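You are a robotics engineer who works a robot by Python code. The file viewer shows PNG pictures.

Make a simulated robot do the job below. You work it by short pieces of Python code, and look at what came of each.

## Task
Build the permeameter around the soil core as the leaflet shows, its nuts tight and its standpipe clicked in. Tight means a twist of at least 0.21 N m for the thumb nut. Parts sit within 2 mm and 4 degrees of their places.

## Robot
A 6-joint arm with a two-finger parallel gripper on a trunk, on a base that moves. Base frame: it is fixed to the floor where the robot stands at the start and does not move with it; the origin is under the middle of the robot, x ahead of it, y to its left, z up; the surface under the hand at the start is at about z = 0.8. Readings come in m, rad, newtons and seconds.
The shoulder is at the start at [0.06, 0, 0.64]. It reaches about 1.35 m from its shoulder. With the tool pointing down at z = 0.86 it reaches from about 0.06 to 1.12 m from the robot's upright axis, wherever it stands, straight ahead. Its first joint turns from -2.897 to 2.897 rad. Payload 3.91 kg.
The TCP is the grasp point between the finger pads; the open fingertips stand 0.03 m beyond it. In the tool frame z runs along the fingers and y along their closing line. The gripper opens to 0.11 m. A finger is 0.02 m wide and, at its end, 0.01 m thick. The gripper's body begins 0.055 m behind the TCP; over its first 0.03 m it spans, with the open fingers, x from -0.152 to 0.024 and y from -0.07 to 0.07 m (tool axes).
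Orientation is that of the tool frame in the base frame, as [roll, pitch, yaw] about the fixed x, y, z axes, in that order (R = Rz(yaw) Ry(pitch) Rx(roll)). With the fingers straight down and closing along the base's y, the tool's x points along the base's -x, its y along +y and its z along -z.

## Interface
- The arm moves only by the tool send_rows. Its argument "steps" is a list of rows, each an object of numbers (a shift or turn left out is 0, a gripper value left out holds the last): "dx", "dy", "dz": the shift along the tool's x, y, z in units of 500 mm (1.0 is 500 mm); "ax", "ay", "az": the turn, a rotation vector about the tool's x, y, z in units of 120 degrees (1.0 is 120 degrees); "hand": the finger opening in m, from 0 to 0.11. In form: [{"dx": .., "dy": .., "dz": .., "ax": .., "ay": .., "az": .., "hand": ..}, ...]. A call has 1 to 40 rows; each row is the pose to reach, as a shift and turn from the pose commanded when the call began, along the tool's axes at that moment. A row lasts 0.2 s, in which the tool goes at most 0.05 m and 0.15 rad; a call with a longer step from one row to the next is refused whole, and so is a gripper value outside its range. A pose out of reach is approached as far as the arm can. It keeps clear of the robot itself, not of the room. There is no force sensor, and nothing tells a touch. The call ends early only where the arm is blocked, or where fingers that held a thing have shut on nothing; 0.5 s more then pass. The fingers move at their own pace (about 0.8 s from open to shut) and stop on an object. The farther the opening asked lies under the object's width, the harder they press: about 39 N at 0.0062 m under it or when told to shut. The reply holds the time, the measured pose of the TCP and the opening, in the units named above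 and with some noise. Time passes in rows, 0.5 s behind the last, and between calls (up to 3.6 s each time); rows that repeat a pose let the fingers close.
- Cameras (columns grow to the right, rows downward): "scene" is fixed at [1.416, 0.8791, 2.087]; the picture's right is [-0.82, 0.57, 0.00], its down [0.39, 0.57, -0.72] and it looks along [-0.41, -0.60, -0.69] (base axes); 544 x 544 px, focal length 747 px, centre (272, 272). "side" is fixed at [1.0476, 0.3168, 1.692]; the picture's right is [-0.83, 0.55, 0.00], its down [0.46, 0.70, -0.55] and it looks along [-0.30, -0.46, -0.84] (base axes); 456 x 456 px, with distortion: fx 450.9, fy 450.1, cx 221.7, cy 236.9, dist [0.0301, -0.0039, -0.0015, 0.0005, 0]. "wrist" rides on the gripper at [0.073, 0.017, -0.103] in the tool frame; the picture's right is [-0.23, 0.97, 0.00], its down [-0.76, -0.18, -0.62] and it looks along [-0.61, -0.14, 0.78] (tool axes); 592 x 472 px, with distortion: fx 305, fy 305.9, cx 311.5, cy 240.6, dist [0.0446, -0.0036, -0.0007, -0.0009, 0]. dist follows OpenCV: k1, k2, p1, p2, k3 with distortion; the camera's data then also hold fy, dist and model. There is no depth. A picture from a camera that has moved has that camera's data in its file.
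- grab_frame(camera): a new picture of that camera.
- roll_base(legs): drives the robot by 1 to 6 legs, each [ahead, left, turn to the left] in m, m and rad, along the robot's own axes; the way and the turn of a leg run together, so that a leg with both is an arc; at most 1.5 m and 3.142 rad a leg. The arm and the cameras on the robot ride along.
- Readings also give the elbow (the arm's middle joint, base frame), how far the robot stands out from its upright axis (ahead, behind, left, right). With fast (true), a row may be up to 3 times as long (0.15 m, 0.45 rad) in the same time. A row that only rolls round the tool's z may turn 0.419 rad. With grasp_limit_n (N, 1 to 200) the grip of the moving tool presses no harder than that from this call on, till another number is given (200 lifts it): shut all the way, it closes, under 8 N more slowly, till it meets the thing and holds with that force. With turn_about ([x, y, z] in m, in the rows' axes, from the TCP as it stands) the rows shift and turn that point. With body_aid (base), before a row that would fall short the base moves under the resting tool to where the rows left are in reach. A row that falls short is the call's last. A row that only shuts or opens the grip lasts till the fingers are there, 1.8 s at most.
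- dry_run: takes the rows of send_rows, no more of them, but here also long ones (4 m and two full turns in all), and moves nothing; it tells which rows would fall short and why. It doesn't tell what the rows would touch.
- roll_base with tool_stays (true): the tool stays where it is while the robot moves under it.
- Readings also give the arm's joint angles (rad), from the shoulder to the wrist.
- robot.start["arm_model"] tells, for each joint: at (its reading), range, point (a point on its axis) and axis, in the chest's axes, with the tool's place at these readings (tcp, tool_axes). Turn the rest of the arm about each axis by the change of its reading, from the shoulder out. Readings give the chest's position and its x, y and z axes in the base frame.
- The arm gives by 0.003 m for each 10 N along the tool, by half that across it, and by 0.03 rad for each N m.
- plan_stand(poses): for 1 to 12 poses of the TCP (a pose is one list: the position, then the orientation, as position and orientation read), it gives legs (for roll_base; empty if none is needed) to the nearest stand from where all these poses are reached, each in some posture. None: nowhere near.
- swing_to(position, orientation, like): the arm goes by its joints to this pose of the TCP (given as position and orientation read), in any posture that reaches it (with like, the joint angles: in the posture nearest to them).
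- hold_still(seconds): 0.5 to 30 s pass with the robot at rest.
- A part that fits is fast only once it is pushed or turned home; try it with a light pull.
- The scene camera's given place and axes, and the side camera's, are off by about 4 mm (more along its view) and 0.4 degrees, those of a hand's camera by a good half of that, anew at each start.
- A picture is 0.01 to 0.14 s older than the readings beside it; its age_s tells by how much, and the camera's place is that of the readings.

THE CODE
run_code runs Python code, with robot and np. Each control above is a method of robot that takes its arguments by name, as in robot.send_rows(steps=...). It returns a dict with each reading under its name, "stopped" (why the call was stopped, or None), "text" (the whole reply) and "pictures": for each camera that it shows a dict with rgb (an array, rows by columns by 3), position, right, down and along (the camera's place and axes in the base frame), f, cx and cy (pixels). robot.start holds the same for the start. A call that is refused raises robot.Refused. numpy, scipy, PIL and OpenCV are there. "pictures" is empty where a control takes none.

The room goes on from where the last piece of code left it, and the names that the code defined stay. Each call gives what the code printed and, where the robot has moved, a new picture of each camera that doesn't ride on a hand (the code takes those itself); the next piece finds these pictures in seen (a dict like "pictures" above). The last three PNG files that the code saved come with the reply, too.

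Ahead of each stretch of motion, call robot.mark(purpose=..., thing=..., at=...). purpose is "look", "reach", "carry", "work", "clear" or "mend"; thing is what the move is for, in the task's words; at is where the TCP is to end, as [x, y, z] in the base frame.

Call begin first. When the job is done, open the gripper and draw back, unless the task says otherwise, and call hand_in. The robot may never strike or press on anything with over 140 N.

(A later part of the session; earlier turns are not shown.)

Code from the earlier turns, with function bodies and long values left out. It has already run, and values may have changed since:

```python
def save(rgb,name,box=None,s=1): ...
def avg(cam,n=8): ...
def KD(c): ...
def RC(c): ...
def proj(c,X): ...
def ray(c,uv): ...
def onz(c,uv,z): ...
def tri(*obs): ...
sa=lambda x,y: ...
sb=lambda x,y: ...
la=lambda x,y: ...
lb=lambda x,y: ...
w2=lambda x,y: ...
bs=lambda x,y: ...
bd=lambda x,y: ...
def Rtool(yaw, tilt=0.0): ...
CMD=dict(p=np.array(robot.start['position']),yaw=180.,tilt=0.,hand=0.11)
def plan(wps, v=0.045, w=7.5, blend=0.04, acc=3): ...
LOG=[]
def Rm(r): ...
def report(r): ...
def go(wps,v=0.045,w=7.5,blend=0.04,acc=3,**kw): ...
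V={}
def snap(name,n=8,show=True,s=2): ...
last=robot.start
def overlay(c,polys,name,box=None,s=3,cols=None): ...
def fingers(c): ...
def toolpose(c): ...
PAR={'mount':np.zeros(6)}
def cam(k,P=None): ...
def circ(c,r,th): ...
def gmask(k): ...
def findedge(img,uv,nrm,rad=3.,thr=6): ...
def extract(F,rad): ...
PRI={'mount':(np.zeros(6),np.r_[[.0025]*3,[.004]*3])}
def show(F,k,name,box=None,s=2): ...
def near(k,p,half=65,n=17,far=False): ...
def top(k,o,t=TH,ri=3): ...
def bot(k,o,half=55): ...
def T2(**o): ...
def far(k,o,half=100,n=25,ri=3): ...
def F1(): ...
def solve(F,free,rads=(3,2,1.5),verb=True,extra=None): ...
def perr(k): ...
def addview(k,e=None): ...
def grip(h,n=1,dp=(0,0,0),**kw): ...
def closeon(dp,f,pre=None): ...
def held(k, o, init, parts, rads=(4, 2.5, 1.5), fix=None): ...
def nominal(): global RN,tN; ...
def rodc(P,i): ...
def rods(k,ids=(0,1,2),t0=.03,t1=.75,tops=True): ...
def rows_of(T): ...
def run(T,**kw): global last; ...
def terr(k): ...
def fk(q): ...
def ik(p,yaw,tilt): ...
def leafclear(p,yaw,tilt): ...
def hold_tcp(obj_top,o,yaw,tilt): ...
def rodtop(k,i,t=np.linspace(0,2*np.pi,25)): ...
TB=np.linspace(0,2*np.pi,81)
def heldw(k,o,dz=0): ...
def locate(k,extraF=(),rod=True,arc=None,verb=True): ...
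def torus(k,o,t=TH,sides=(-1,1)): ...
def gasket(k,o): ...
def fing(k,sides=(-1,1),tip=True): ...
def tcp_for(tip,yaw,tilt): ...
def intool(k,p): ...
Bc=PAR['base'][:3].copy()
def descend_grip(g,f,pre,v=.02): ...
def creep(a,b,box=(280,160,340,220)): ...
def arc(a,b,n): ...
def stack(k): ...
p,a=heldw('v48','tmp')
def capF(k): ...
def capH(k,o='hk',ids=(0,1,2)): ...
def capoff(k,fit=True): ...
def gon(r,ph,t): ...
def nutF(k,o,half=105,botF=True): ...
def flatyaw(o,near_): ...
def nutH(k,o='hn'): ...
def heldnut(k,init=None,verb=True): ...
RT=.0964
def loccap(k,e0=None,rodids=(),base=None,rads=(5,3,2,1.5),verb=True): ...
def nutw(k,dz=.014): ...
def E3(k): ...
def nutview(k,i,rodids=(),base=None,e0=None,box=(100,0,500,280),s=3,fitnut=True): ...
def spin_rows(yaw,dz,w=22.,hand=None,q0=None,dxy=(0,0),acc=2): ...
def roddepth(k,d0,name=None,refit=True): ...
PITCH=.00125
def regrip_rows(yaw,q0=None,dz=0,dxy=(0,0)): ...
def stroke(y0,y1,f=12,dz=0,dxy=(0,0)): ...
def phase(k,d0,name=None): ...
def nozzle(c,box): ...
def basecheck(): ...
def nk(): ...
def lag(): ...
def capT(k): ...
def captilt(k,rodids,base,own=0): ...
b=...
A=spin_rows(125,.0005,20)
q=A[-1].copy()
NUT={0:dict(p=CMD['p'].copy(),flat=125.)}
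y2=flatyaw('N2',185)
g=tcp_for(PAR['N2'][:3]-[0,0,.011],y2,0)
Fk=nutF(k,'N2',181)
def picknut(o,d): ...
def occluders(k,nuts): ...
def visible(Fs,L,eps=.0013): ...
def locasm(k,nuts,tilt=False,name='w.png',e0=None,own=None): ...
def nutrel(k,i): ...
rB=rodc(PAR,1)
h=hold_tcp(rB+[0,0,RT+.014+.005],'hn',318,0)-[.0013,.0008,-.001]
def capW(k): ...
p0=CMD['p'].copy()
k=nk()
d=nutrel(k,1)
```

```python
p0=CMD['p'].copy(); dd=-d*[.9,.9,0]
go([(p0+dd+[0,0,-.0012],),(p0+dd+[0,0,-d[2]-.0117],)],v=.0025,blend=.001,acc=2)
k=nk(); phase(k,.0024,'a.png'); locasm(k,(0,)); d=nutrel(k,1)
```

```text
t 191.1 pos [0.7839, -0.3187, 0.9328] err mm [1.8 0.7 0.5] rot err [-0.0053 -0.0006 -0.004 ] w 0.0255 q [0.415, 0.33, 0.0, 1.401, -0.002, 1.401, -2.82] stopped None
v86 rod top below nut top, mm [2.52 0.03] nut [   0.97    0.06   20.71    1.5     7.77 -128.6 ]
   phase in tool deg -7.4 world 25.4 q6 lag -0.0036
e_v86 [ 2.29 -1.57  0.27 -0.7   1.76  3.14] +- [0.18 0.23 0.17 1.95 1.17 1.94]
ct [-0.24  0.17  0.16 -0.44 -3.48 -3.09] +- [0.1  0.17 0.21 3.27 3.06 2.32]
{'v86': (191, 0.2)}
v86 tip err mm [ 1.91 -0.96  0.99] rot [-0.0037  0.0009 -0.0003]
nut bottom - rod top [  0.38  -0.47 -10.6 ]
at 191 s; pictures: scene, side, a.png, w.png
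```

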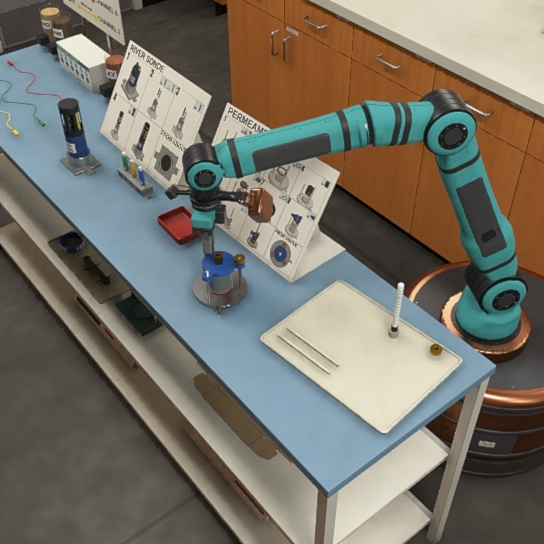

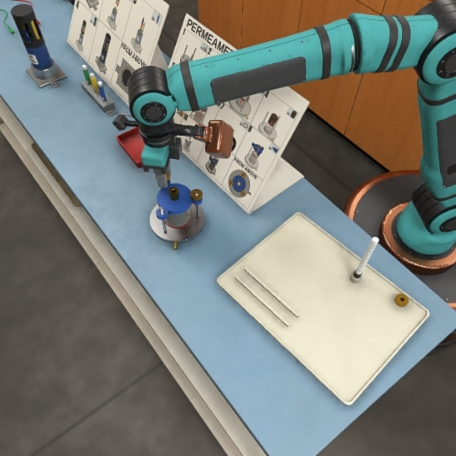

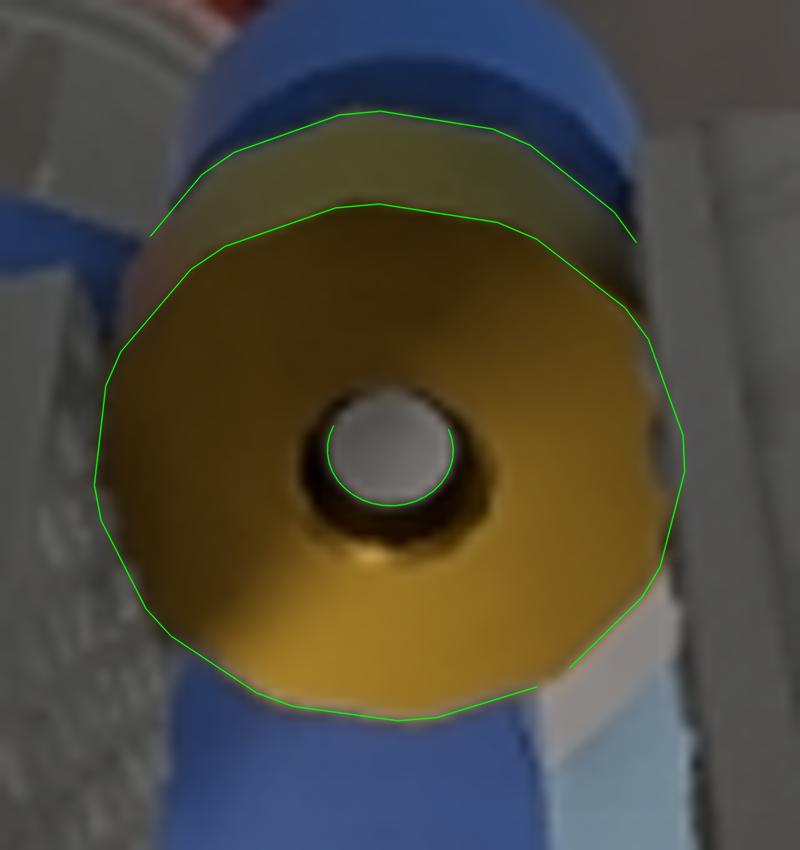

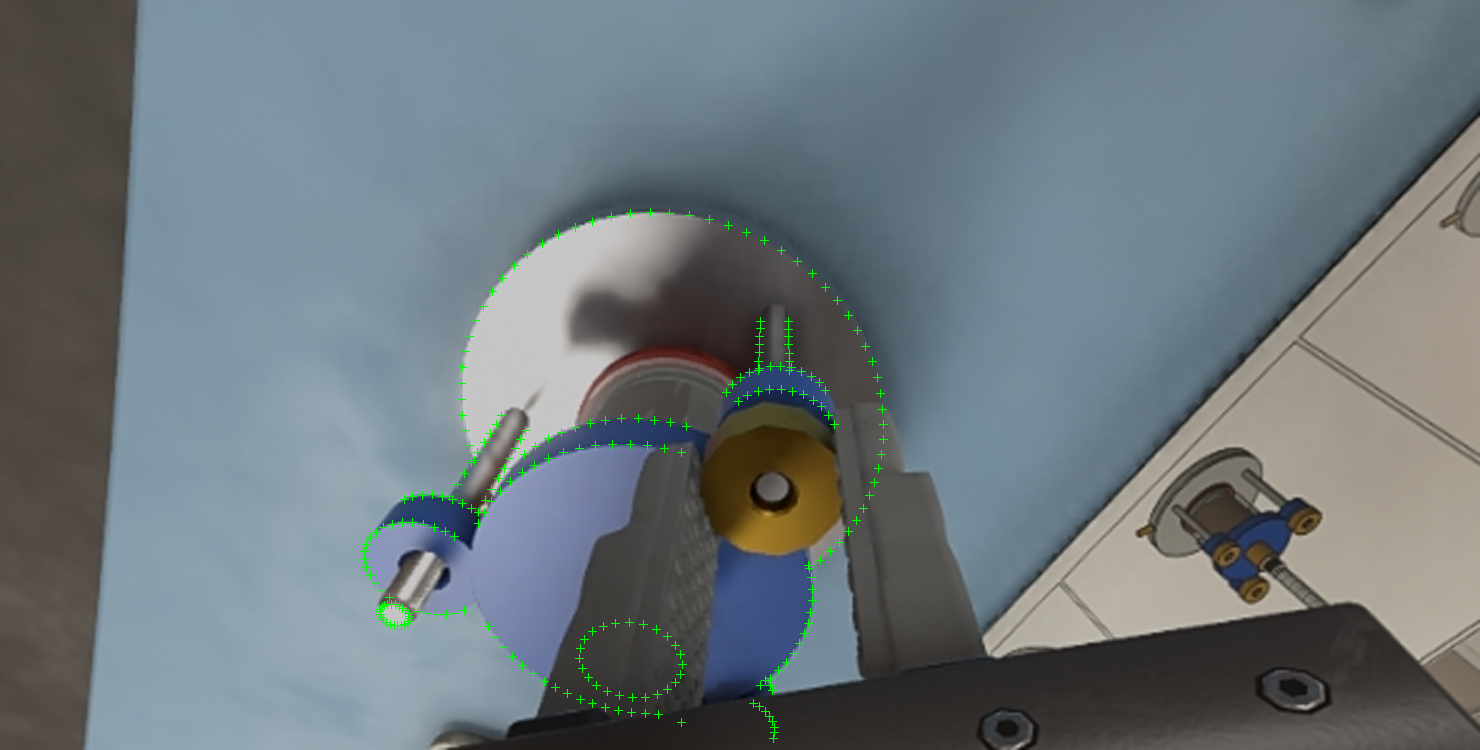

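```python
def first_stroke(y1,ex):
    T=spin_rows(y1,-PITCH*(CMD['yaw']-y1)/360*.6,23.5); x0=Rtool(CMD['yaw'])[:,0]
    for q in T: q[:3]+=ex*(x0-Rtool(q[3])[:,0])
    try: run(T)
    except robot.Refused as e_: print('refused',e_); run(T,fast=True)
    return (ex*Rtool(y1)[:,0])[:2]
robot.mark(purpose='work',thing='thumb nut',at=(CMD['p']-[0,0,.004]).tolist())
dxy=first_stroke(-12,.0012); k=nk(); ph,dep=phase(k,.0014); basecheck()
assert dep<.0018
stroke(303,-12,dz=.0012,dxy=dxy); k=nk(); ph,dep=phase(k,.0003,'a.png'); basecheck(); locasm(k,(0,),True); nutrel(k,1)
```

```text
t 194.8 pos [0.7817, -0.3189, 0.9316] err mm [-0.2  1.  -0. ] rot err [-0.0055  0.0012 -0.0056] w 0.0254 q [0.415, 0.332, 0.0, 1.403, -0.005, 1.4, 2.944] stopped None
v87 rod top below nut top, mm [1.3  0.02] nut [   0.82    0.06   20.99   -0.15    7.56 -130.93]
   phase in tool deg -7.5 world 25.5 q6 lag -0.008
outlet shift px [-0.01 -0.57] [-0.08 -0.21]
t 203.2 pos [0.7833, -0.3183, 0.9315] err mm [ 0.3  1.9 -0.2] rot err [-0.0072 -0.0066 -0.0056] w 0.0254 q [0.415, 0.332, 0.0, 1.405, -0.003, 1.393, 2.944] stopped None
v88 rod top below nut top, mm [0.24 0.  ] nut [ -0.36   0.07  21.22   0.63   5.67 129.81]
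   phase in tool deg 7.4 world 10.6 q6 lag -0.008
outlet shift px [-0.01 -0.54] [-0.08 -0.24]
e_v88 [ 2.41 -1.72 -0.05 -1.42 -1.74  1.24] +- [0.2  0.27 0.22 2.17 1.1  2.48]
ct [ -0.4    0.33  -0.03  -8.25 -10.45  -7.38] +- [0.1  0.22 0.32 3.67 3.33 3.18]
{'v88': (204, 0.16)}
v88 tip err mm [ 1.8  -0.49 -0.34] rot [-0.0085 -0.006  -0.0076]
nut bottom - rod top [  0.16  -0.13 -13.02]
at 203 s; pictures: scene, side, a.png, w.png
```

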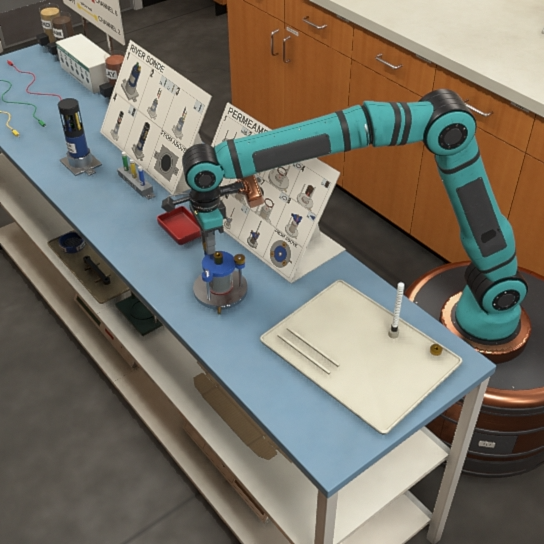

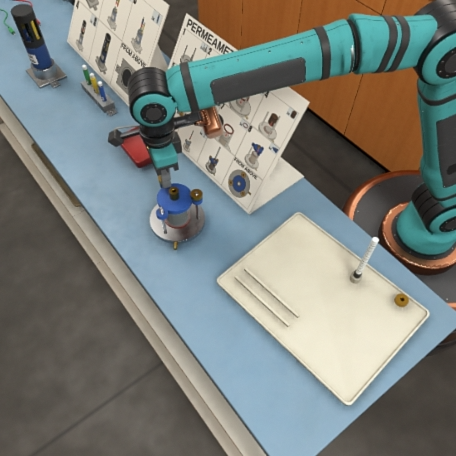

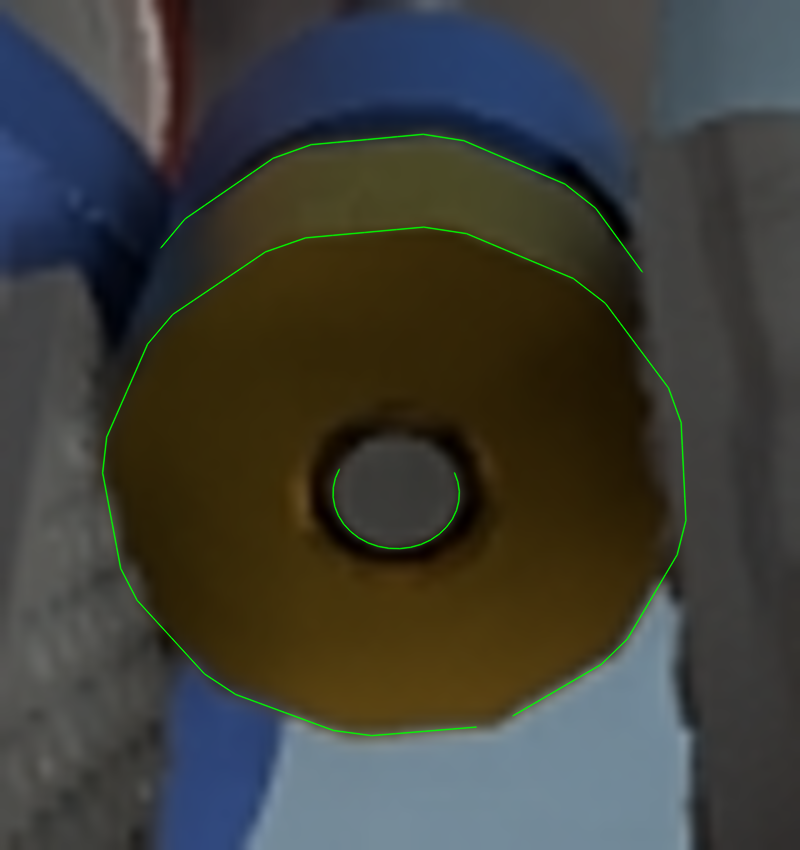

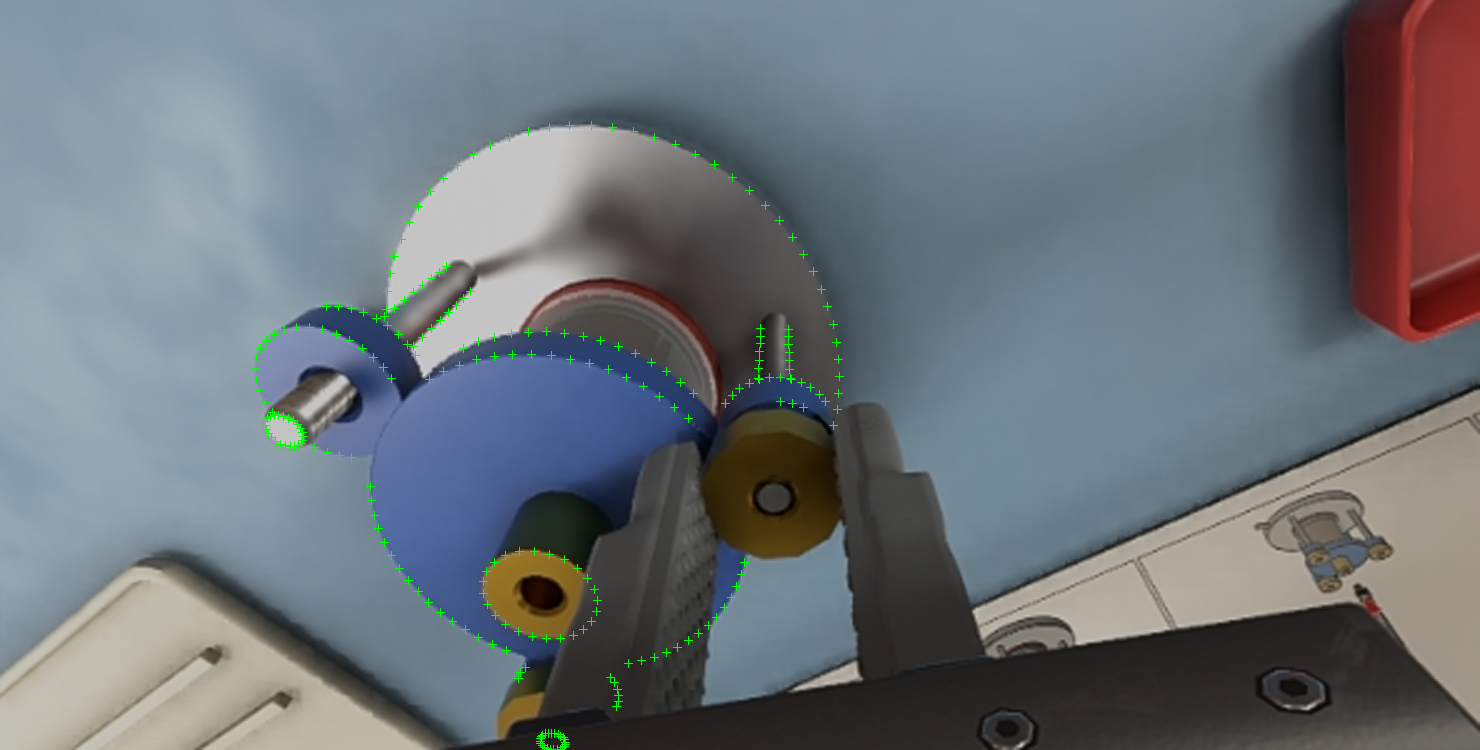

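```python
import inspect
robot.mark(purpose='work',thing='second thumb nut',at=[0.783,-0.3202,0.930])
print(PITCH)
stroke(303,-12,dz=.0003); k=nk(); ph,d=phase(k,-0.0008,'a.png'); print(last['width'],lag(),ph,d)
```

```text
0.00125
t 211.6 pos [0.7829, -0.3184, 0.9315] err mm [-0.1  1.8  0.5] rot err [-0.001  -0.0018 -0.0006] w 0.0254 q [0.417, 0.333, 0.0, 1.401, 0.0, 1.4, 2.937] stopped None
v89 rod top below nut top, mm [-0.8  -0.01] nut [   0.01    0.02   22.73   -4.26    3.2  -132.67]
   phase in tool deg -7.6 world 25.6 q6 lag -0.003
0.0254 -0.002967836170886695 -7.601324959841862 -0.0007999039842833791
at 212 s; pictures: scene, side, a.png
```

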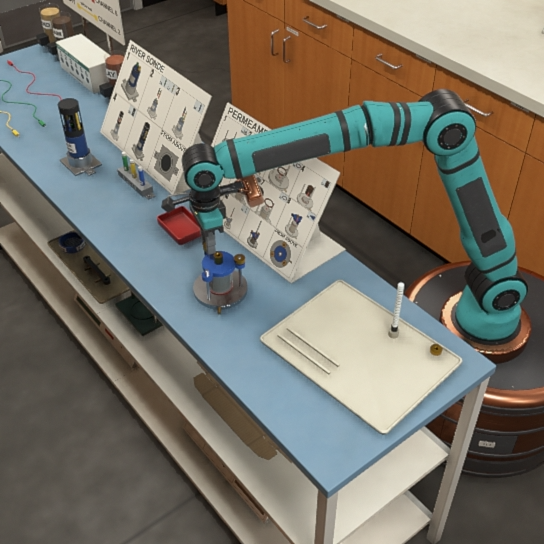

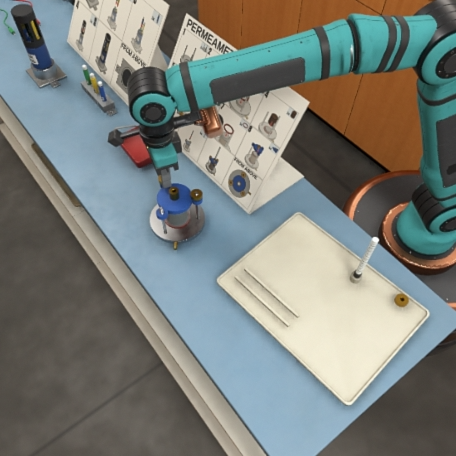

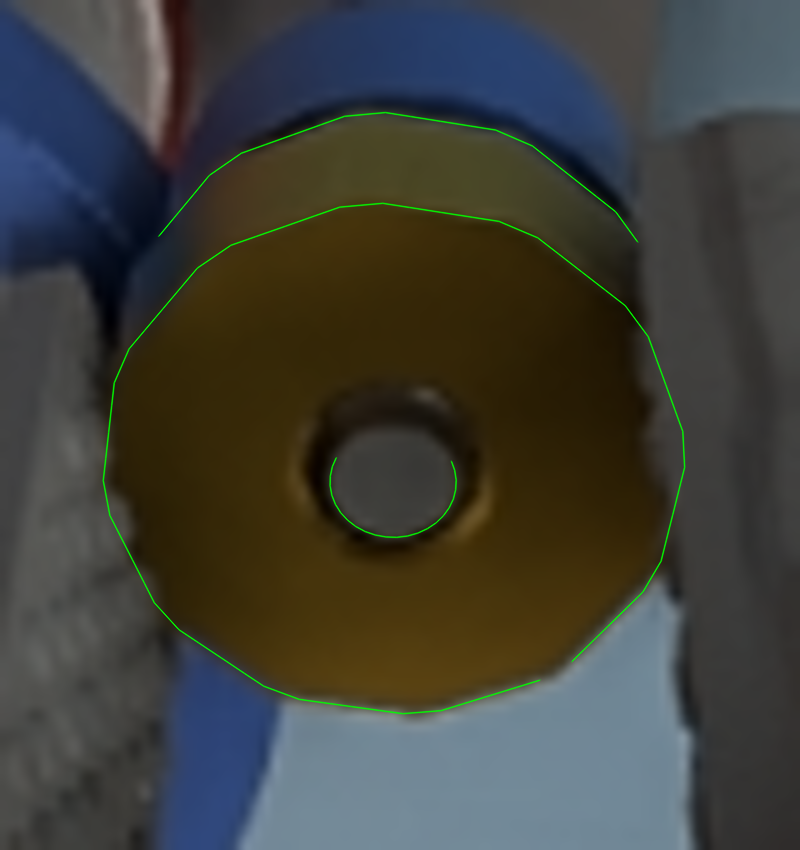

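```python
stroke(303,-12); k=nk(); ph,d=phase(k,-0.0019); print(last['width'],lag(),ph,d)
locasm(k,[0,1],True); print(PAR['ct'])
```

```text
t 219.9 pos [0.7832, -0.3188, 0.9302] err mm [0.2 1.4 0.3] rot err [-0.0063 -0.0027 -0.0006] w 0.0254 q [0.415, 0.333, 0.0, 1.407, -0.003, 1.393, 2.937] stopped None
v90 rod top below nut top, mm [-2.05  0.04] nut [ -0.09  -0.03  22.11  -0.3   -3.02 116.84]
   phase in tool deg 6.7 world 11.3 q6 lag -0.001
0.0254 -0.0009678361708869154 6.694375276995753 -0.0020476757528600687
e_v90 [ 1.93 -1.41 -0.74 -1.39 -0.56  2.08] +- [0.11 0.11 0.16 1.11 0.98 1.19]
ct [-0.34  0.23 -0.04 -7.97 -9.95 -3.82] +- [0.08 0.13 0.24 3.09 3.23 2.31]
{'v90': (221, 0.14)}
v90 tip err mm [ 1.51 -0.47 -0.42] rot [-0.0066 -0.0024  0.0012]
[-0.0003  0.0002 -0.     -0.008  -0.0099 -0.0038]
at 220 s; pictures: scene, side, w.png
```

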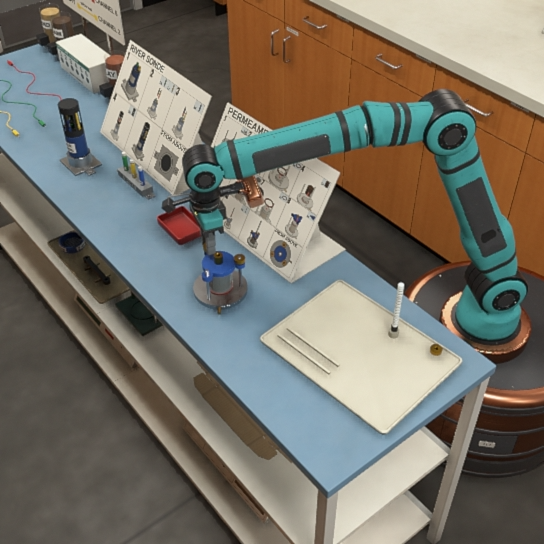

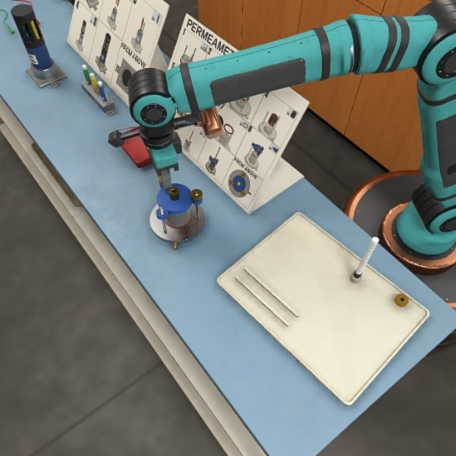

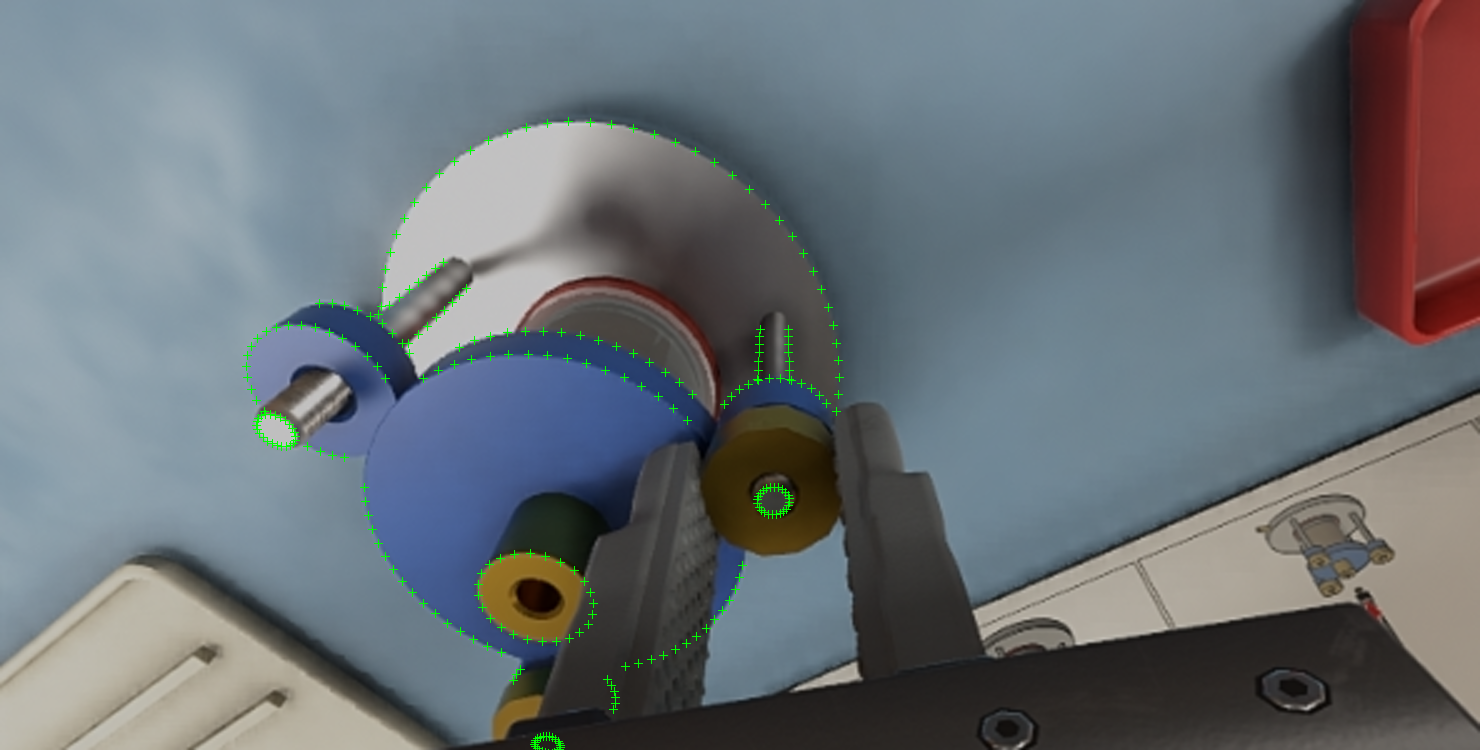

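```python
stroke(123,8); k=nk(); ph,d=phase(k,-0.0024); print(last['width'],lag(),ph,d)
locasm(k,[0,1],True); print(PAR['ct'])
print(PAR['N3'],flatyaw('N3',170), PAR['nd'])
print(LOG[-12:][0][0]); print([ (np.round(l[0]['p'],4).tolist(),round(float(l[0]['yaw']),1),float(l[0]['hand'])) for l in LOG[-16:]])
```

```text
t 225.1 pos [0.7834, -0.3187, 0.9297] err mm [0.4 1.5 0.2] rot err [-0.0061 -0.0039 -0.0086] w 0.0254 q [0.415, 0.332, 0.0, 1.408, -0.003, 1.391, 2.595] stopped None
v91 rod top below nut top, mm [-2.15  0.04] nut [  -0.46   -0.07   22.32   -2.22   -5.69 -132.07]
   phase in tool deg -7.6 world 15.6 q6 lag -0.008
0.0254 -0.008033686569753229 -7.567047576385049 -0.0021538333596949266
e_v91 [ 3.62 -0.84 -0.37 -1.28 -1.29 -0.36] +- [0.09 0.08 0.1  0.97 0.78 0.99]
ct [-0.33  0.07 -0.09 -1.2  -5.97 -4.53] +- [0.07 0.1  0.19 2.69 3.16 1.88]
{'v91': (261, 0.16)}
v91 tip err mm [ 1.68 -0.43 -0.36] rot [-0.0071 -0.0034 -0.0066]
[-0.0003  0.0001 -0.0001 -0.0012 -0.006  -0.0045]
[0.4992 0.1808 0.8176 0.0071] 170.2619396614247 [0.0135 0.0095]
{'p': array([ 0.7456, -0.2436,  0.9298]), 'yaw': np.float64(125.0), 'tilt': np.float64(0.0), 'hand': np.float64(0.04)}
[([0.7456, -0.2436, 0.9296], 78.0, 0.0), ([0.7456, -0.2436, 0.9295], 53.0, 0.0), ([0.7456, -0.2436, 0.9294], 28.0, 0.0), ([0.7456, -0.2436, 0.9293], 3.0, 0.0), ([0.7456, -0.2436, 0.9298], 125.0, 0.04), ([0.6618, 0.0311, 0.8652], 176.2, 0.044), ([0.6609, 0.0288, 0.8392], 176.2, 0.038), ([0.6611, 0.0293, 0.8399], 176.2, 0.0), ([0.7831, -0.3215, 0.9503], 318.0, 0.0), ([0.7832, -0.3192, 0.9444], 318.0, 0.0), ([0.7821, -0.3194, 0.9323], 318.0, 0.0), ([0.7819, -0.3199, 0.9316], -12.0, 0.0), ([0.783, -0.3202, 0.9317], -12.0, 0.0), ([0.783, -0.3202, 0.931], -12.0, 0.0), ([0.783, -0.3202, 0.9299], -12.0, 0.0), ([0.783, -0.3202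, 0.9295], 8.0, 0.0)]
at 225 s; pictures: scene, side, w.png
```

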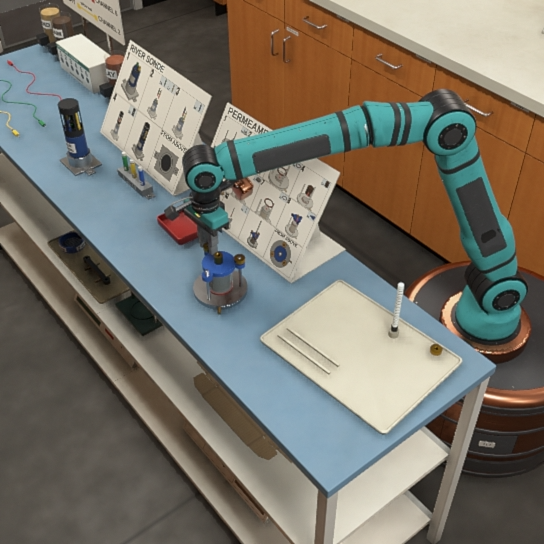

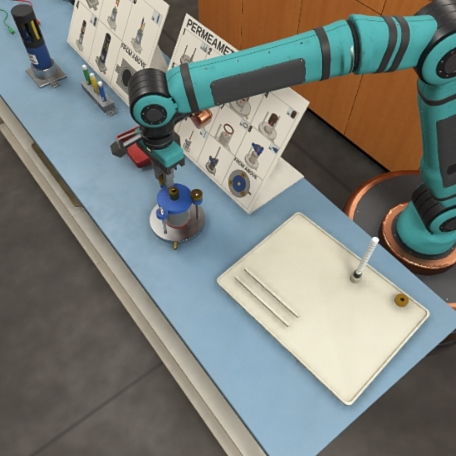

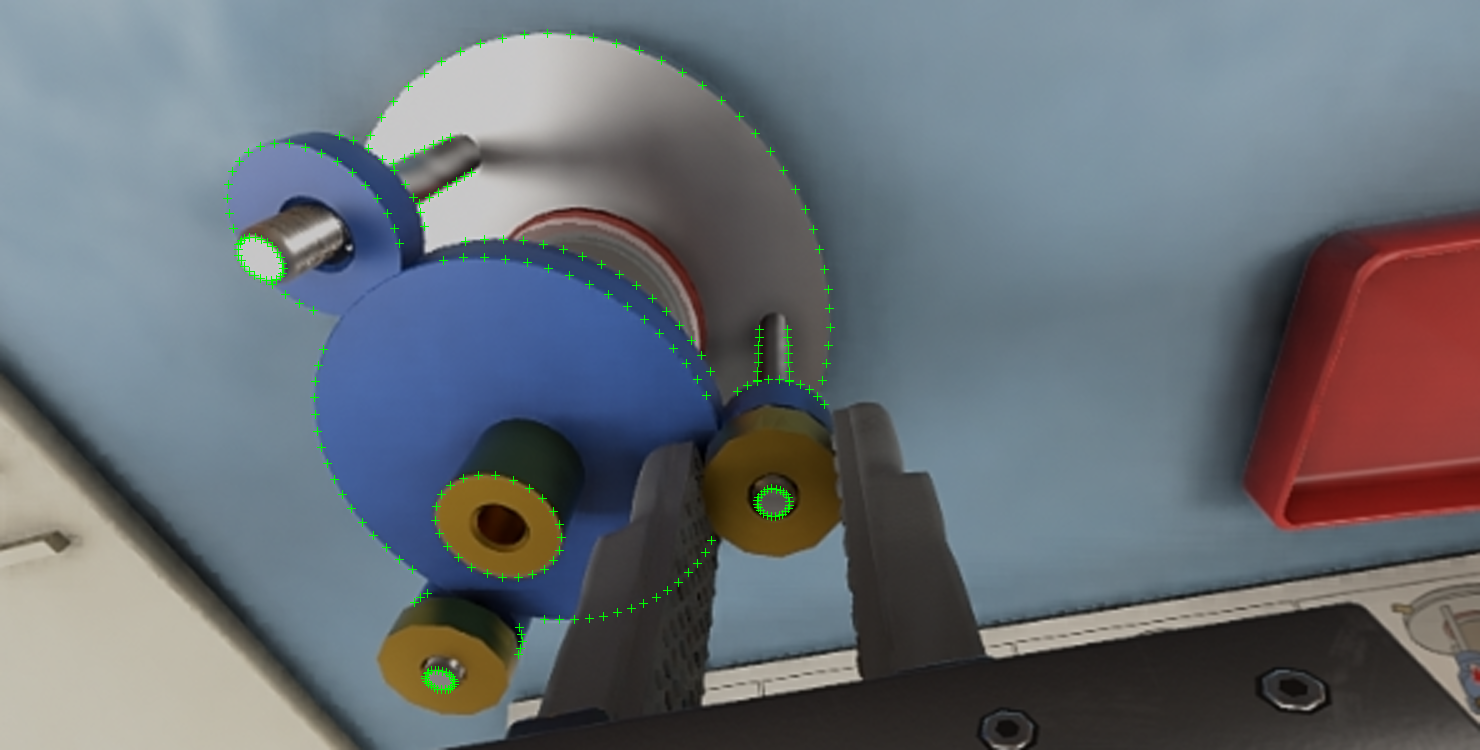

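```python
NUT[1]=dict(p=CMD['p'].copy(),flat=8.)
y3=flatyaw('N3',170); g3=tcp_for(PAR['N3'][:3]-[0,0,.011],y3,0); print(g3)
p0=CMD['p'].copy()
robot.mark(purpose='clear',thing='second thumb nut',at=(p0+[0,0,.04]).tolist())
grip(.036)
robot.mark(purpose='reach',thing='third thumb nut',at=g3.tolist())
T=plan([(p0+[0,0,.075],20,0,.036),([.60,0.0,1.025],120,0,.044),(np.r_[g3[:2],1.025],y3,0,.044),(g3+[0,0,.026],y3,0,.044)],v=.045,w=8,blend=.045)
SP=np.array([.5405,.0852,.963])
for q in T:
    d=Rtool(q[3]).T@(SP-q[:3]); print(q.round(3),d.round(3))
```

```text
[0.4992 0.1808 0.8399]
t 225.6 pos [0.7828, -0.3186, 0.9302] err mm [-0.2  1.6  0.7] rot err [ 0.      0.004  -0.0026] w 0.0352 q [0.415, 0.335, 0.0, 1.403, -0.002, 1.401, 2.588] stopped None
[ 0.783 -0.32   0.944 10.337  0.     0.036] [-0.166 -0.442 -0.019]
[ 0.783 -0.32   0.973 15.104  0.     0.036] [-0.128 -0.454  0.01 ]
[ 0.776 -0.307  0.998 22.894  0.     0.036] [-0.064 -0.453  0.035]
[ 0.763 -0.286  1.006 30.685  0.     0.037] [-0.002 -0.433  0.043]
[ 0.749 -0.261  1.008 38.475  0.     0.037] [ 0.052 -0.401  0.045]
[ 0.735 -0.236  1.01  46.266  0.     0.038] [ 0.098 -0.363  0.047]
[ 0.721 -0.211  1.011 54.057  0.     0.039] [ 0.134 -0.32   0.048]
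[ 0.706 -0.186  1.013 61.847  0.     0.039] [ 0.161 -0.274  0.05 ]
[ 0.692 -0.161  1.015 69.638  0.     0.04 ] [ 0.178 -0.228  0.052]
[ 0.678 -0.136  1.016 77.429  0.     0.041] [ 0.186 -0.182  0.053]
[ 0.664 -0.111  1.018 85.22   0.     0.041] [ 0.186 -0.139  0.055]
[ 0.649 -0.086  1.019 93.01   0.     0.042] [ 0.177 -0.1    0.056]
[  0.635  -0.061   1.021 100.801   0.      0.042] [ 0.162 -0.065  0.058]
[  0.621  -0.037   1.023 108.592   0.      0.043] [ 0.141 -0.037  0.06 ]
[  0.606  -0.011   1.024 116.382   0.      0.044] [ 0.115 -0.016  0.061]
[  0.591   0.015   1.025 124.173   0.      0.044] [ 0.086 -0.003  0.062]
[  0.576   0.043   1.025 131.964   0.      0.044] [0.055 0.002 0.062]
[  0.56    0.071   1.025 139.754   0.      0.044] [ 0.024 -0.002  0.062]
[  0.545   0.099   1.025 147.545   0.      0.044] [-0.004 -0.014  0.062]
[  0.529   0.127   1.025 155.336   0.      0.044] [-0.028 -0.033  0.062]
[  0.513   0.155   1.023 163.126   0.      0.044] [-0.046 -0.059  0.06 ]
[  0.5     0.179   0.997 169.734   0.      0.044] [-0.056 -0.085  0.034]
[  0.499   0.181   0.954 170.262   0.      0.044] [-0.057 -0.087 -0.009]
[  0.499   0.181   0.91  170.262   0.      0.044] [-0.057 -0.087 -0.053]
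[  0.499   0.181   0.881 170.262   0.      0.044] [-0.057 -0.087 -0.082]
[  0.499   0.181   0.866 170.262   0.      0.044] [-0.057 -0.087 -0.097]
at 226 s; pictures: scene, side
```

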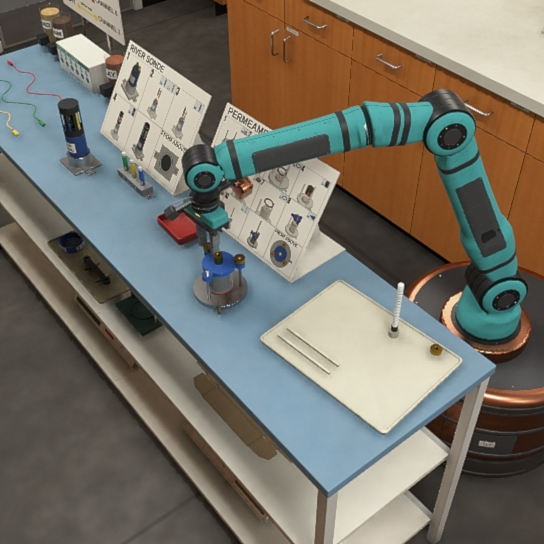

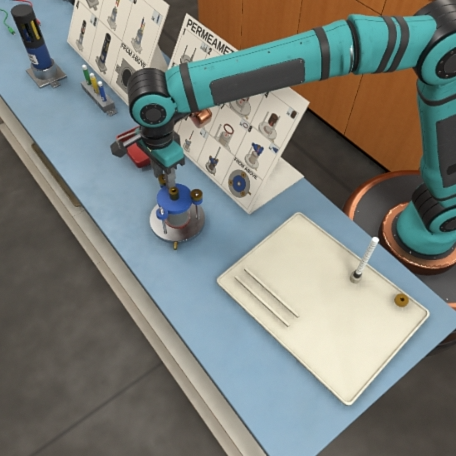

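```python
a=avg('side',4); save(a,'a.png',(340,220,440,340),8); b=avg('scene',4); save(b,'b.png',(150,140,290,290),6); save(a,'c.png',(100,90,240,230),6)
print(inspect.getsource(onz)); print([k for k in V if not k.startswith('v')])
```

```text
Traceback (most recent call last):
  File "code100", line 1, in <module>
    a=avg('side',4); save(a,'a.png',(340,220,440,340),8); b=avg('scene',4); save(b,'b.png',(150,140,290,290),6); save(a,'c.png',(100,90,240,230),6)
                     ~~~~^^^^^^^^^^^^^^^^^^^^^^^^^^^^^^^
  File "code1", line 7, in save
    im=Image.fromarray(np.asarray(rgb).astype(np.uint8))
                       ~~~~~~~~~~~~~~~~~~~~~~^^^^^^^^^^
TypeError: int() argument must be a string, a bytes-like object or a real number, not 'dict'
at 226 s; pictures: none, as the robot has not moved
```

```python
b=avg('scene',4); save(a['rgb'],'a.png',(340,220,440,340),8);  save(b['rgb'],'b.png',(150,140,290,290),6); save(a['rgb'],'c.png',(100,90,240,230),6)
print([k for k in V if not k.startswith('v')])
```

```text
['S1', 'D1', 'D2', 'D3', 'S3']
at 226 s; pictures: a.png, b.png, c.png
```

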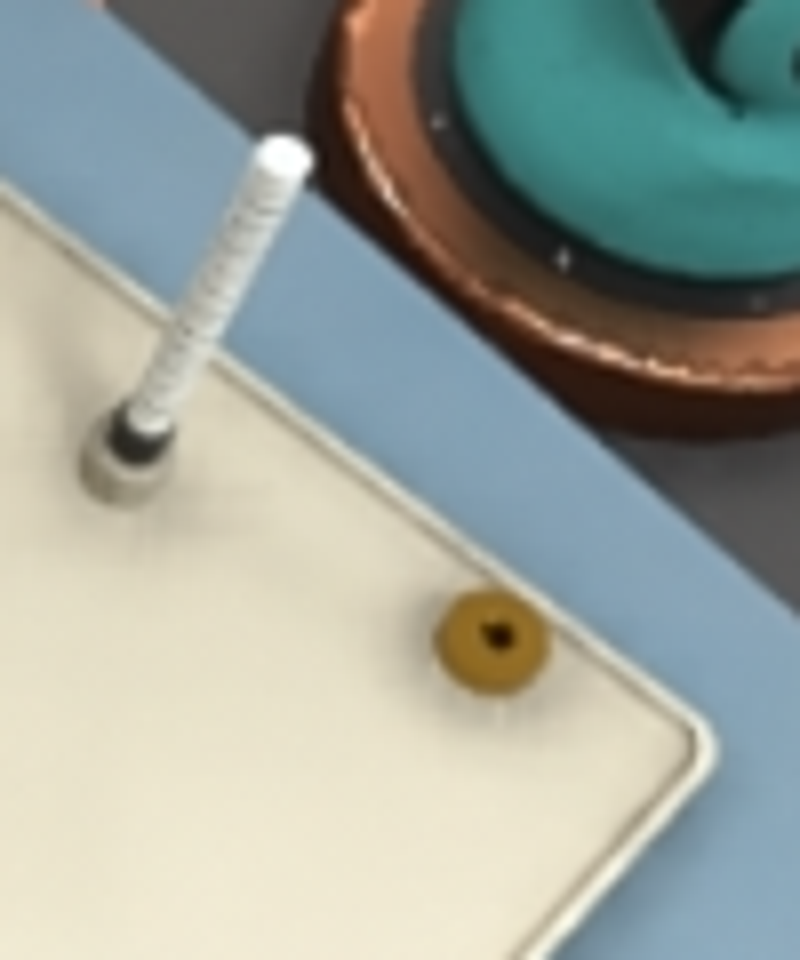

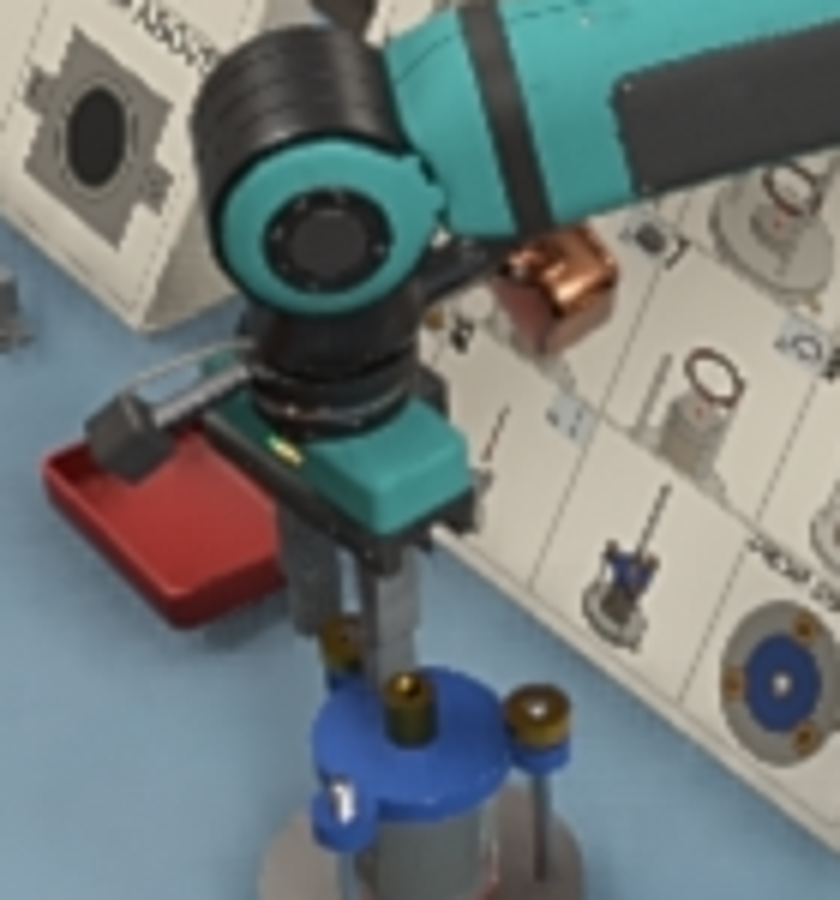

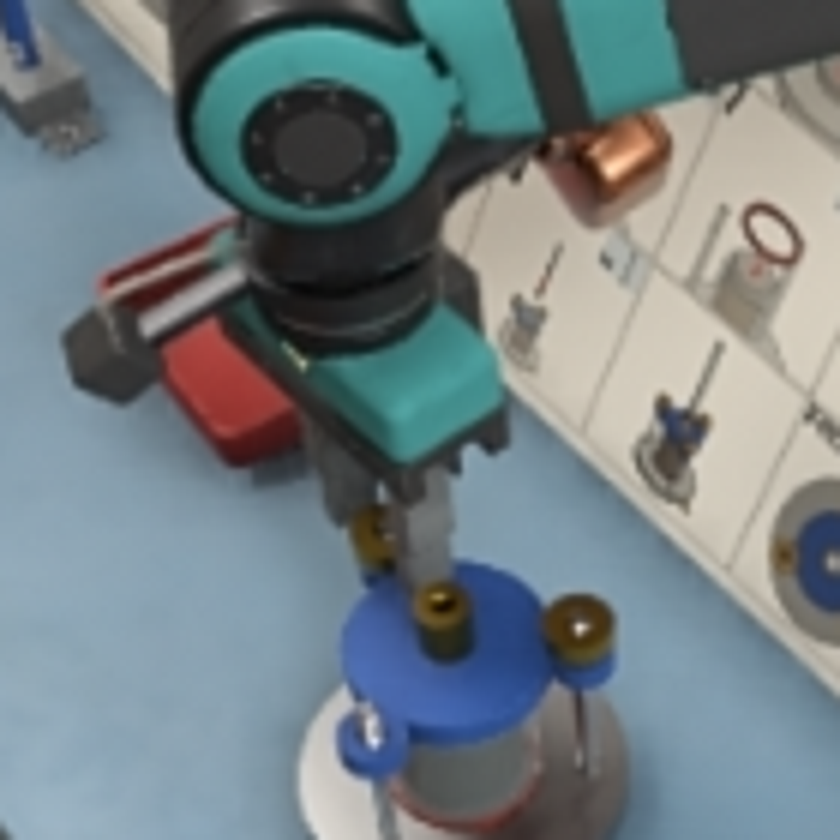

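```python
run(T); k=nk(); addview(k); Fk=nutF(k,'N3',181); solve(Fk,['e_'+k],(8,6,4,2,1.5)); d=intool(k,PAR['N3']); print(d); show(Fk,k,'w.png',(200,80,420,260),4)
```

```text
t 232.0 pos [0.4974, 0.1822, 0.8655] err mm [-1.8  1.4 -0.4] rot err [-0.0035  0.0006 -0.0046] w 0.0445 q [-0.398, -0.166, 0.0, 2.117, -0.003, 1.19, 0.571] stopped None
e_v92 [ 1.39  0.61  0.65  0.08 -0.46  0.03] +- [0.18 0.13 0.38 1.97 1.96 1.99]
{'v92': (64, 0.06)}
[-0.0007 -0.0019  0.0479]
at 232 s; pictures: scene, side, w.png
```

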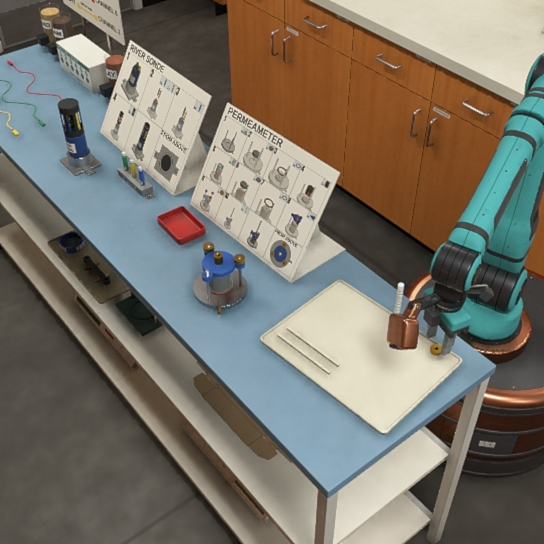

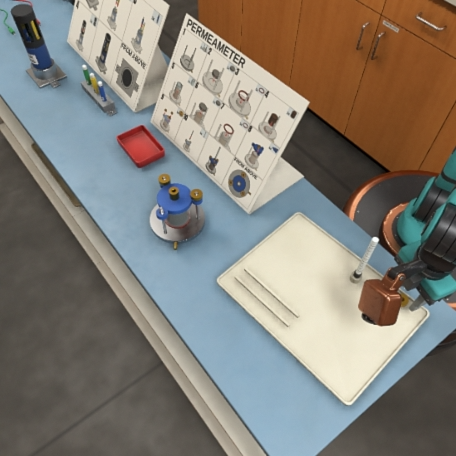

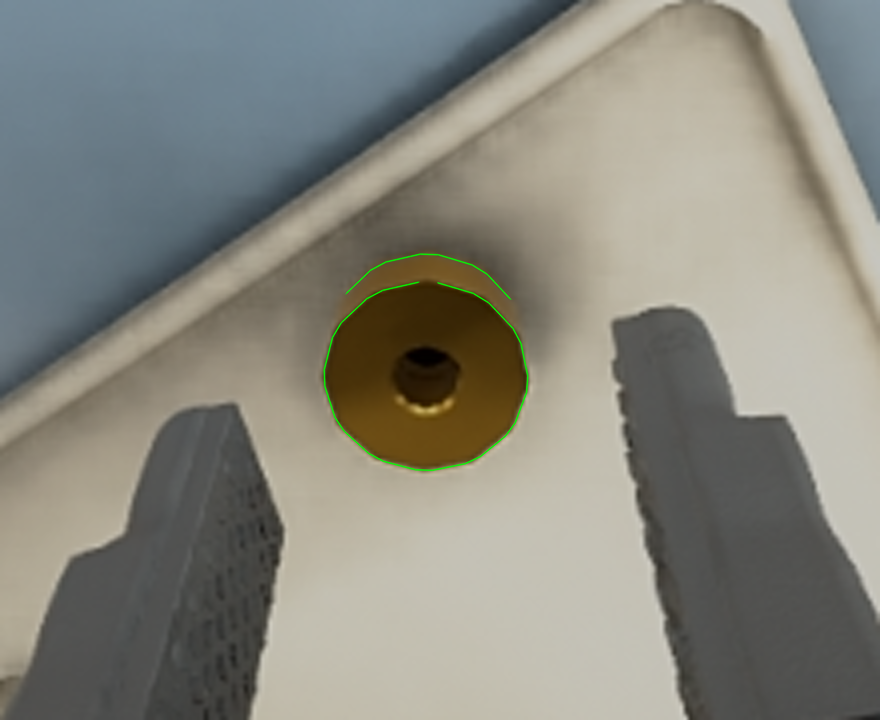

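```python
c=cam(k); uv=np.array([[0,447],[300,245],[600,42]])/4+[200,80]
for z in(.803,.808):
    print([ (intool(k,p)*1e3).round(1).tolist() for p in onz(c,uv,z)])
save(V[k]['rgb'],'w.png',(0,0,592,472),2)
```

```text
[[-4.3, -69.9, 62.8], [15.5, -15.7, 62.6], [31.3, 28.2, 62.5]]
[[-2.1, -67.3, 57.8], [17.2, -14.7, 57.6], [32.5, 27.9, 57.5]]
at 232 s; pictures: w.png
```

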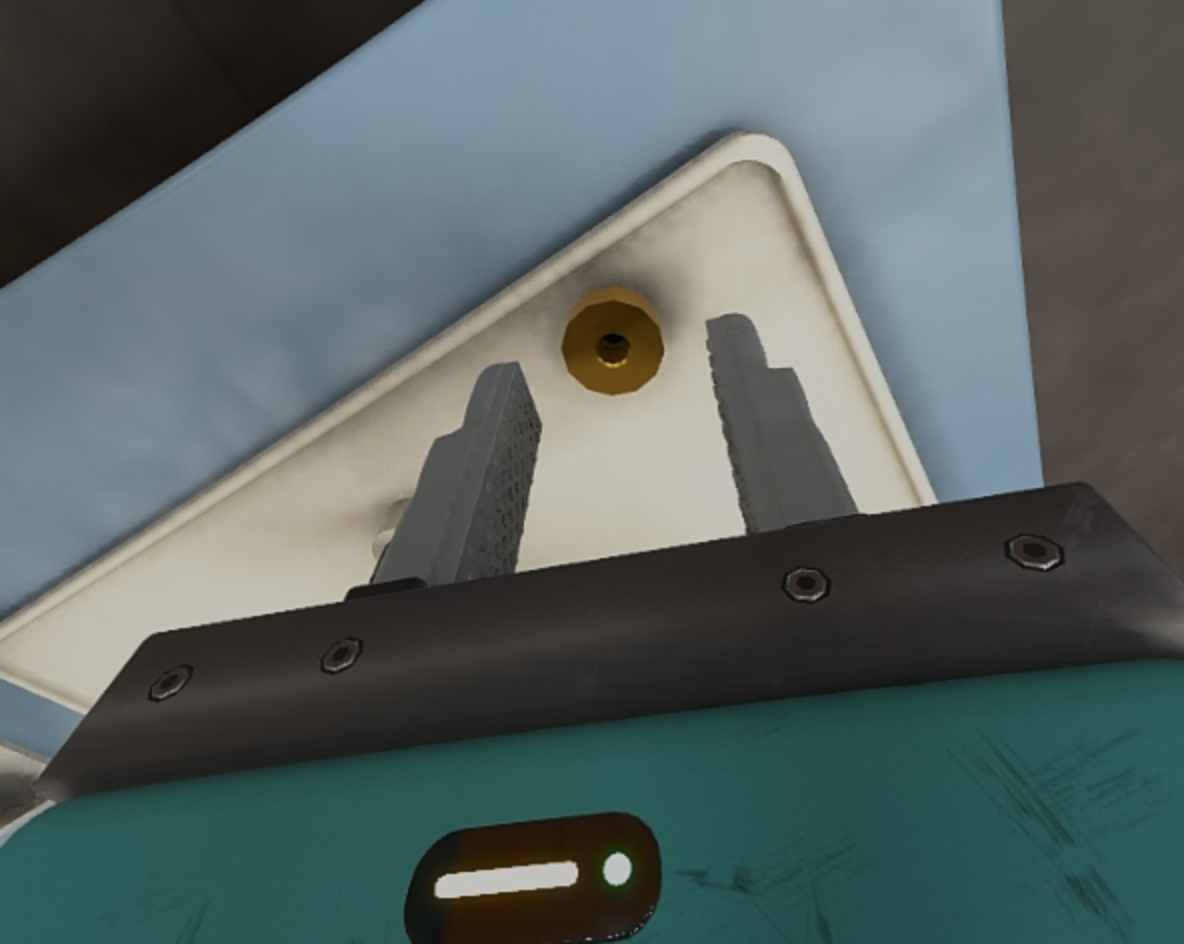

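```python
R=Rtool(CMD['yaw']); y3b=y3+22.5; R2=Rtool(y3b)
tgt=CMD['p']+R@d-R2@np.array([-.0004,0,.0224])
go([(tgt,y3b,0,.038)],v=.012,acc=2)
k=nk(); addview(k); Fk=nutF(k,'N3',181); solve(Fk,['e_'+k],(6,4,2,1.5),False); d=intool(k,PAR['N3']); print('nut in tool',d)
assert np.abs(d-[-.0004,0,.0224]).max()<.003
closeon(R2@((d-[-.0004,0,.0224])*[.7,.5,.5]),12)
k=nk(); Fh=heldnut(k,[-.0004,0,.0224,0,0,0]); print(last['width']); show(Fh,k,'w.png',(250,130,370,250),7)
```

```text
t 233.4 pos [0.5, 0.1803, 0.8389] err mm [ 0.8  1.6 -1.5] rot err [-0.0054  0.0029 -0.0041] w 0.0386 q [-0.393, -0.148, 0.0, 2.152, -0.003, 1.14, 0.175] stopped None
nut in tool [0.0007 0.0002 0.0212]
t 234.6 pos [0.4985, 0.1803, 0.8395] err mm [ 0.1  1.7 -1.5] rot err [ 0.0004  0.0011 -0.0051] w 0.0271 q [-0.391, -0.152, 0.0, 2.154, 0.0, 1.14, 0.171] stopped None
hn [   0.34   -0.01   22.04   -0.67    4.25 -120.92] +- [ 0.21  0.09  0.42  7.91  8.15 19.95]
{'v94': (55, 0.06)}
0.0271
at 235 s; pictures: scene, side, w.png
```

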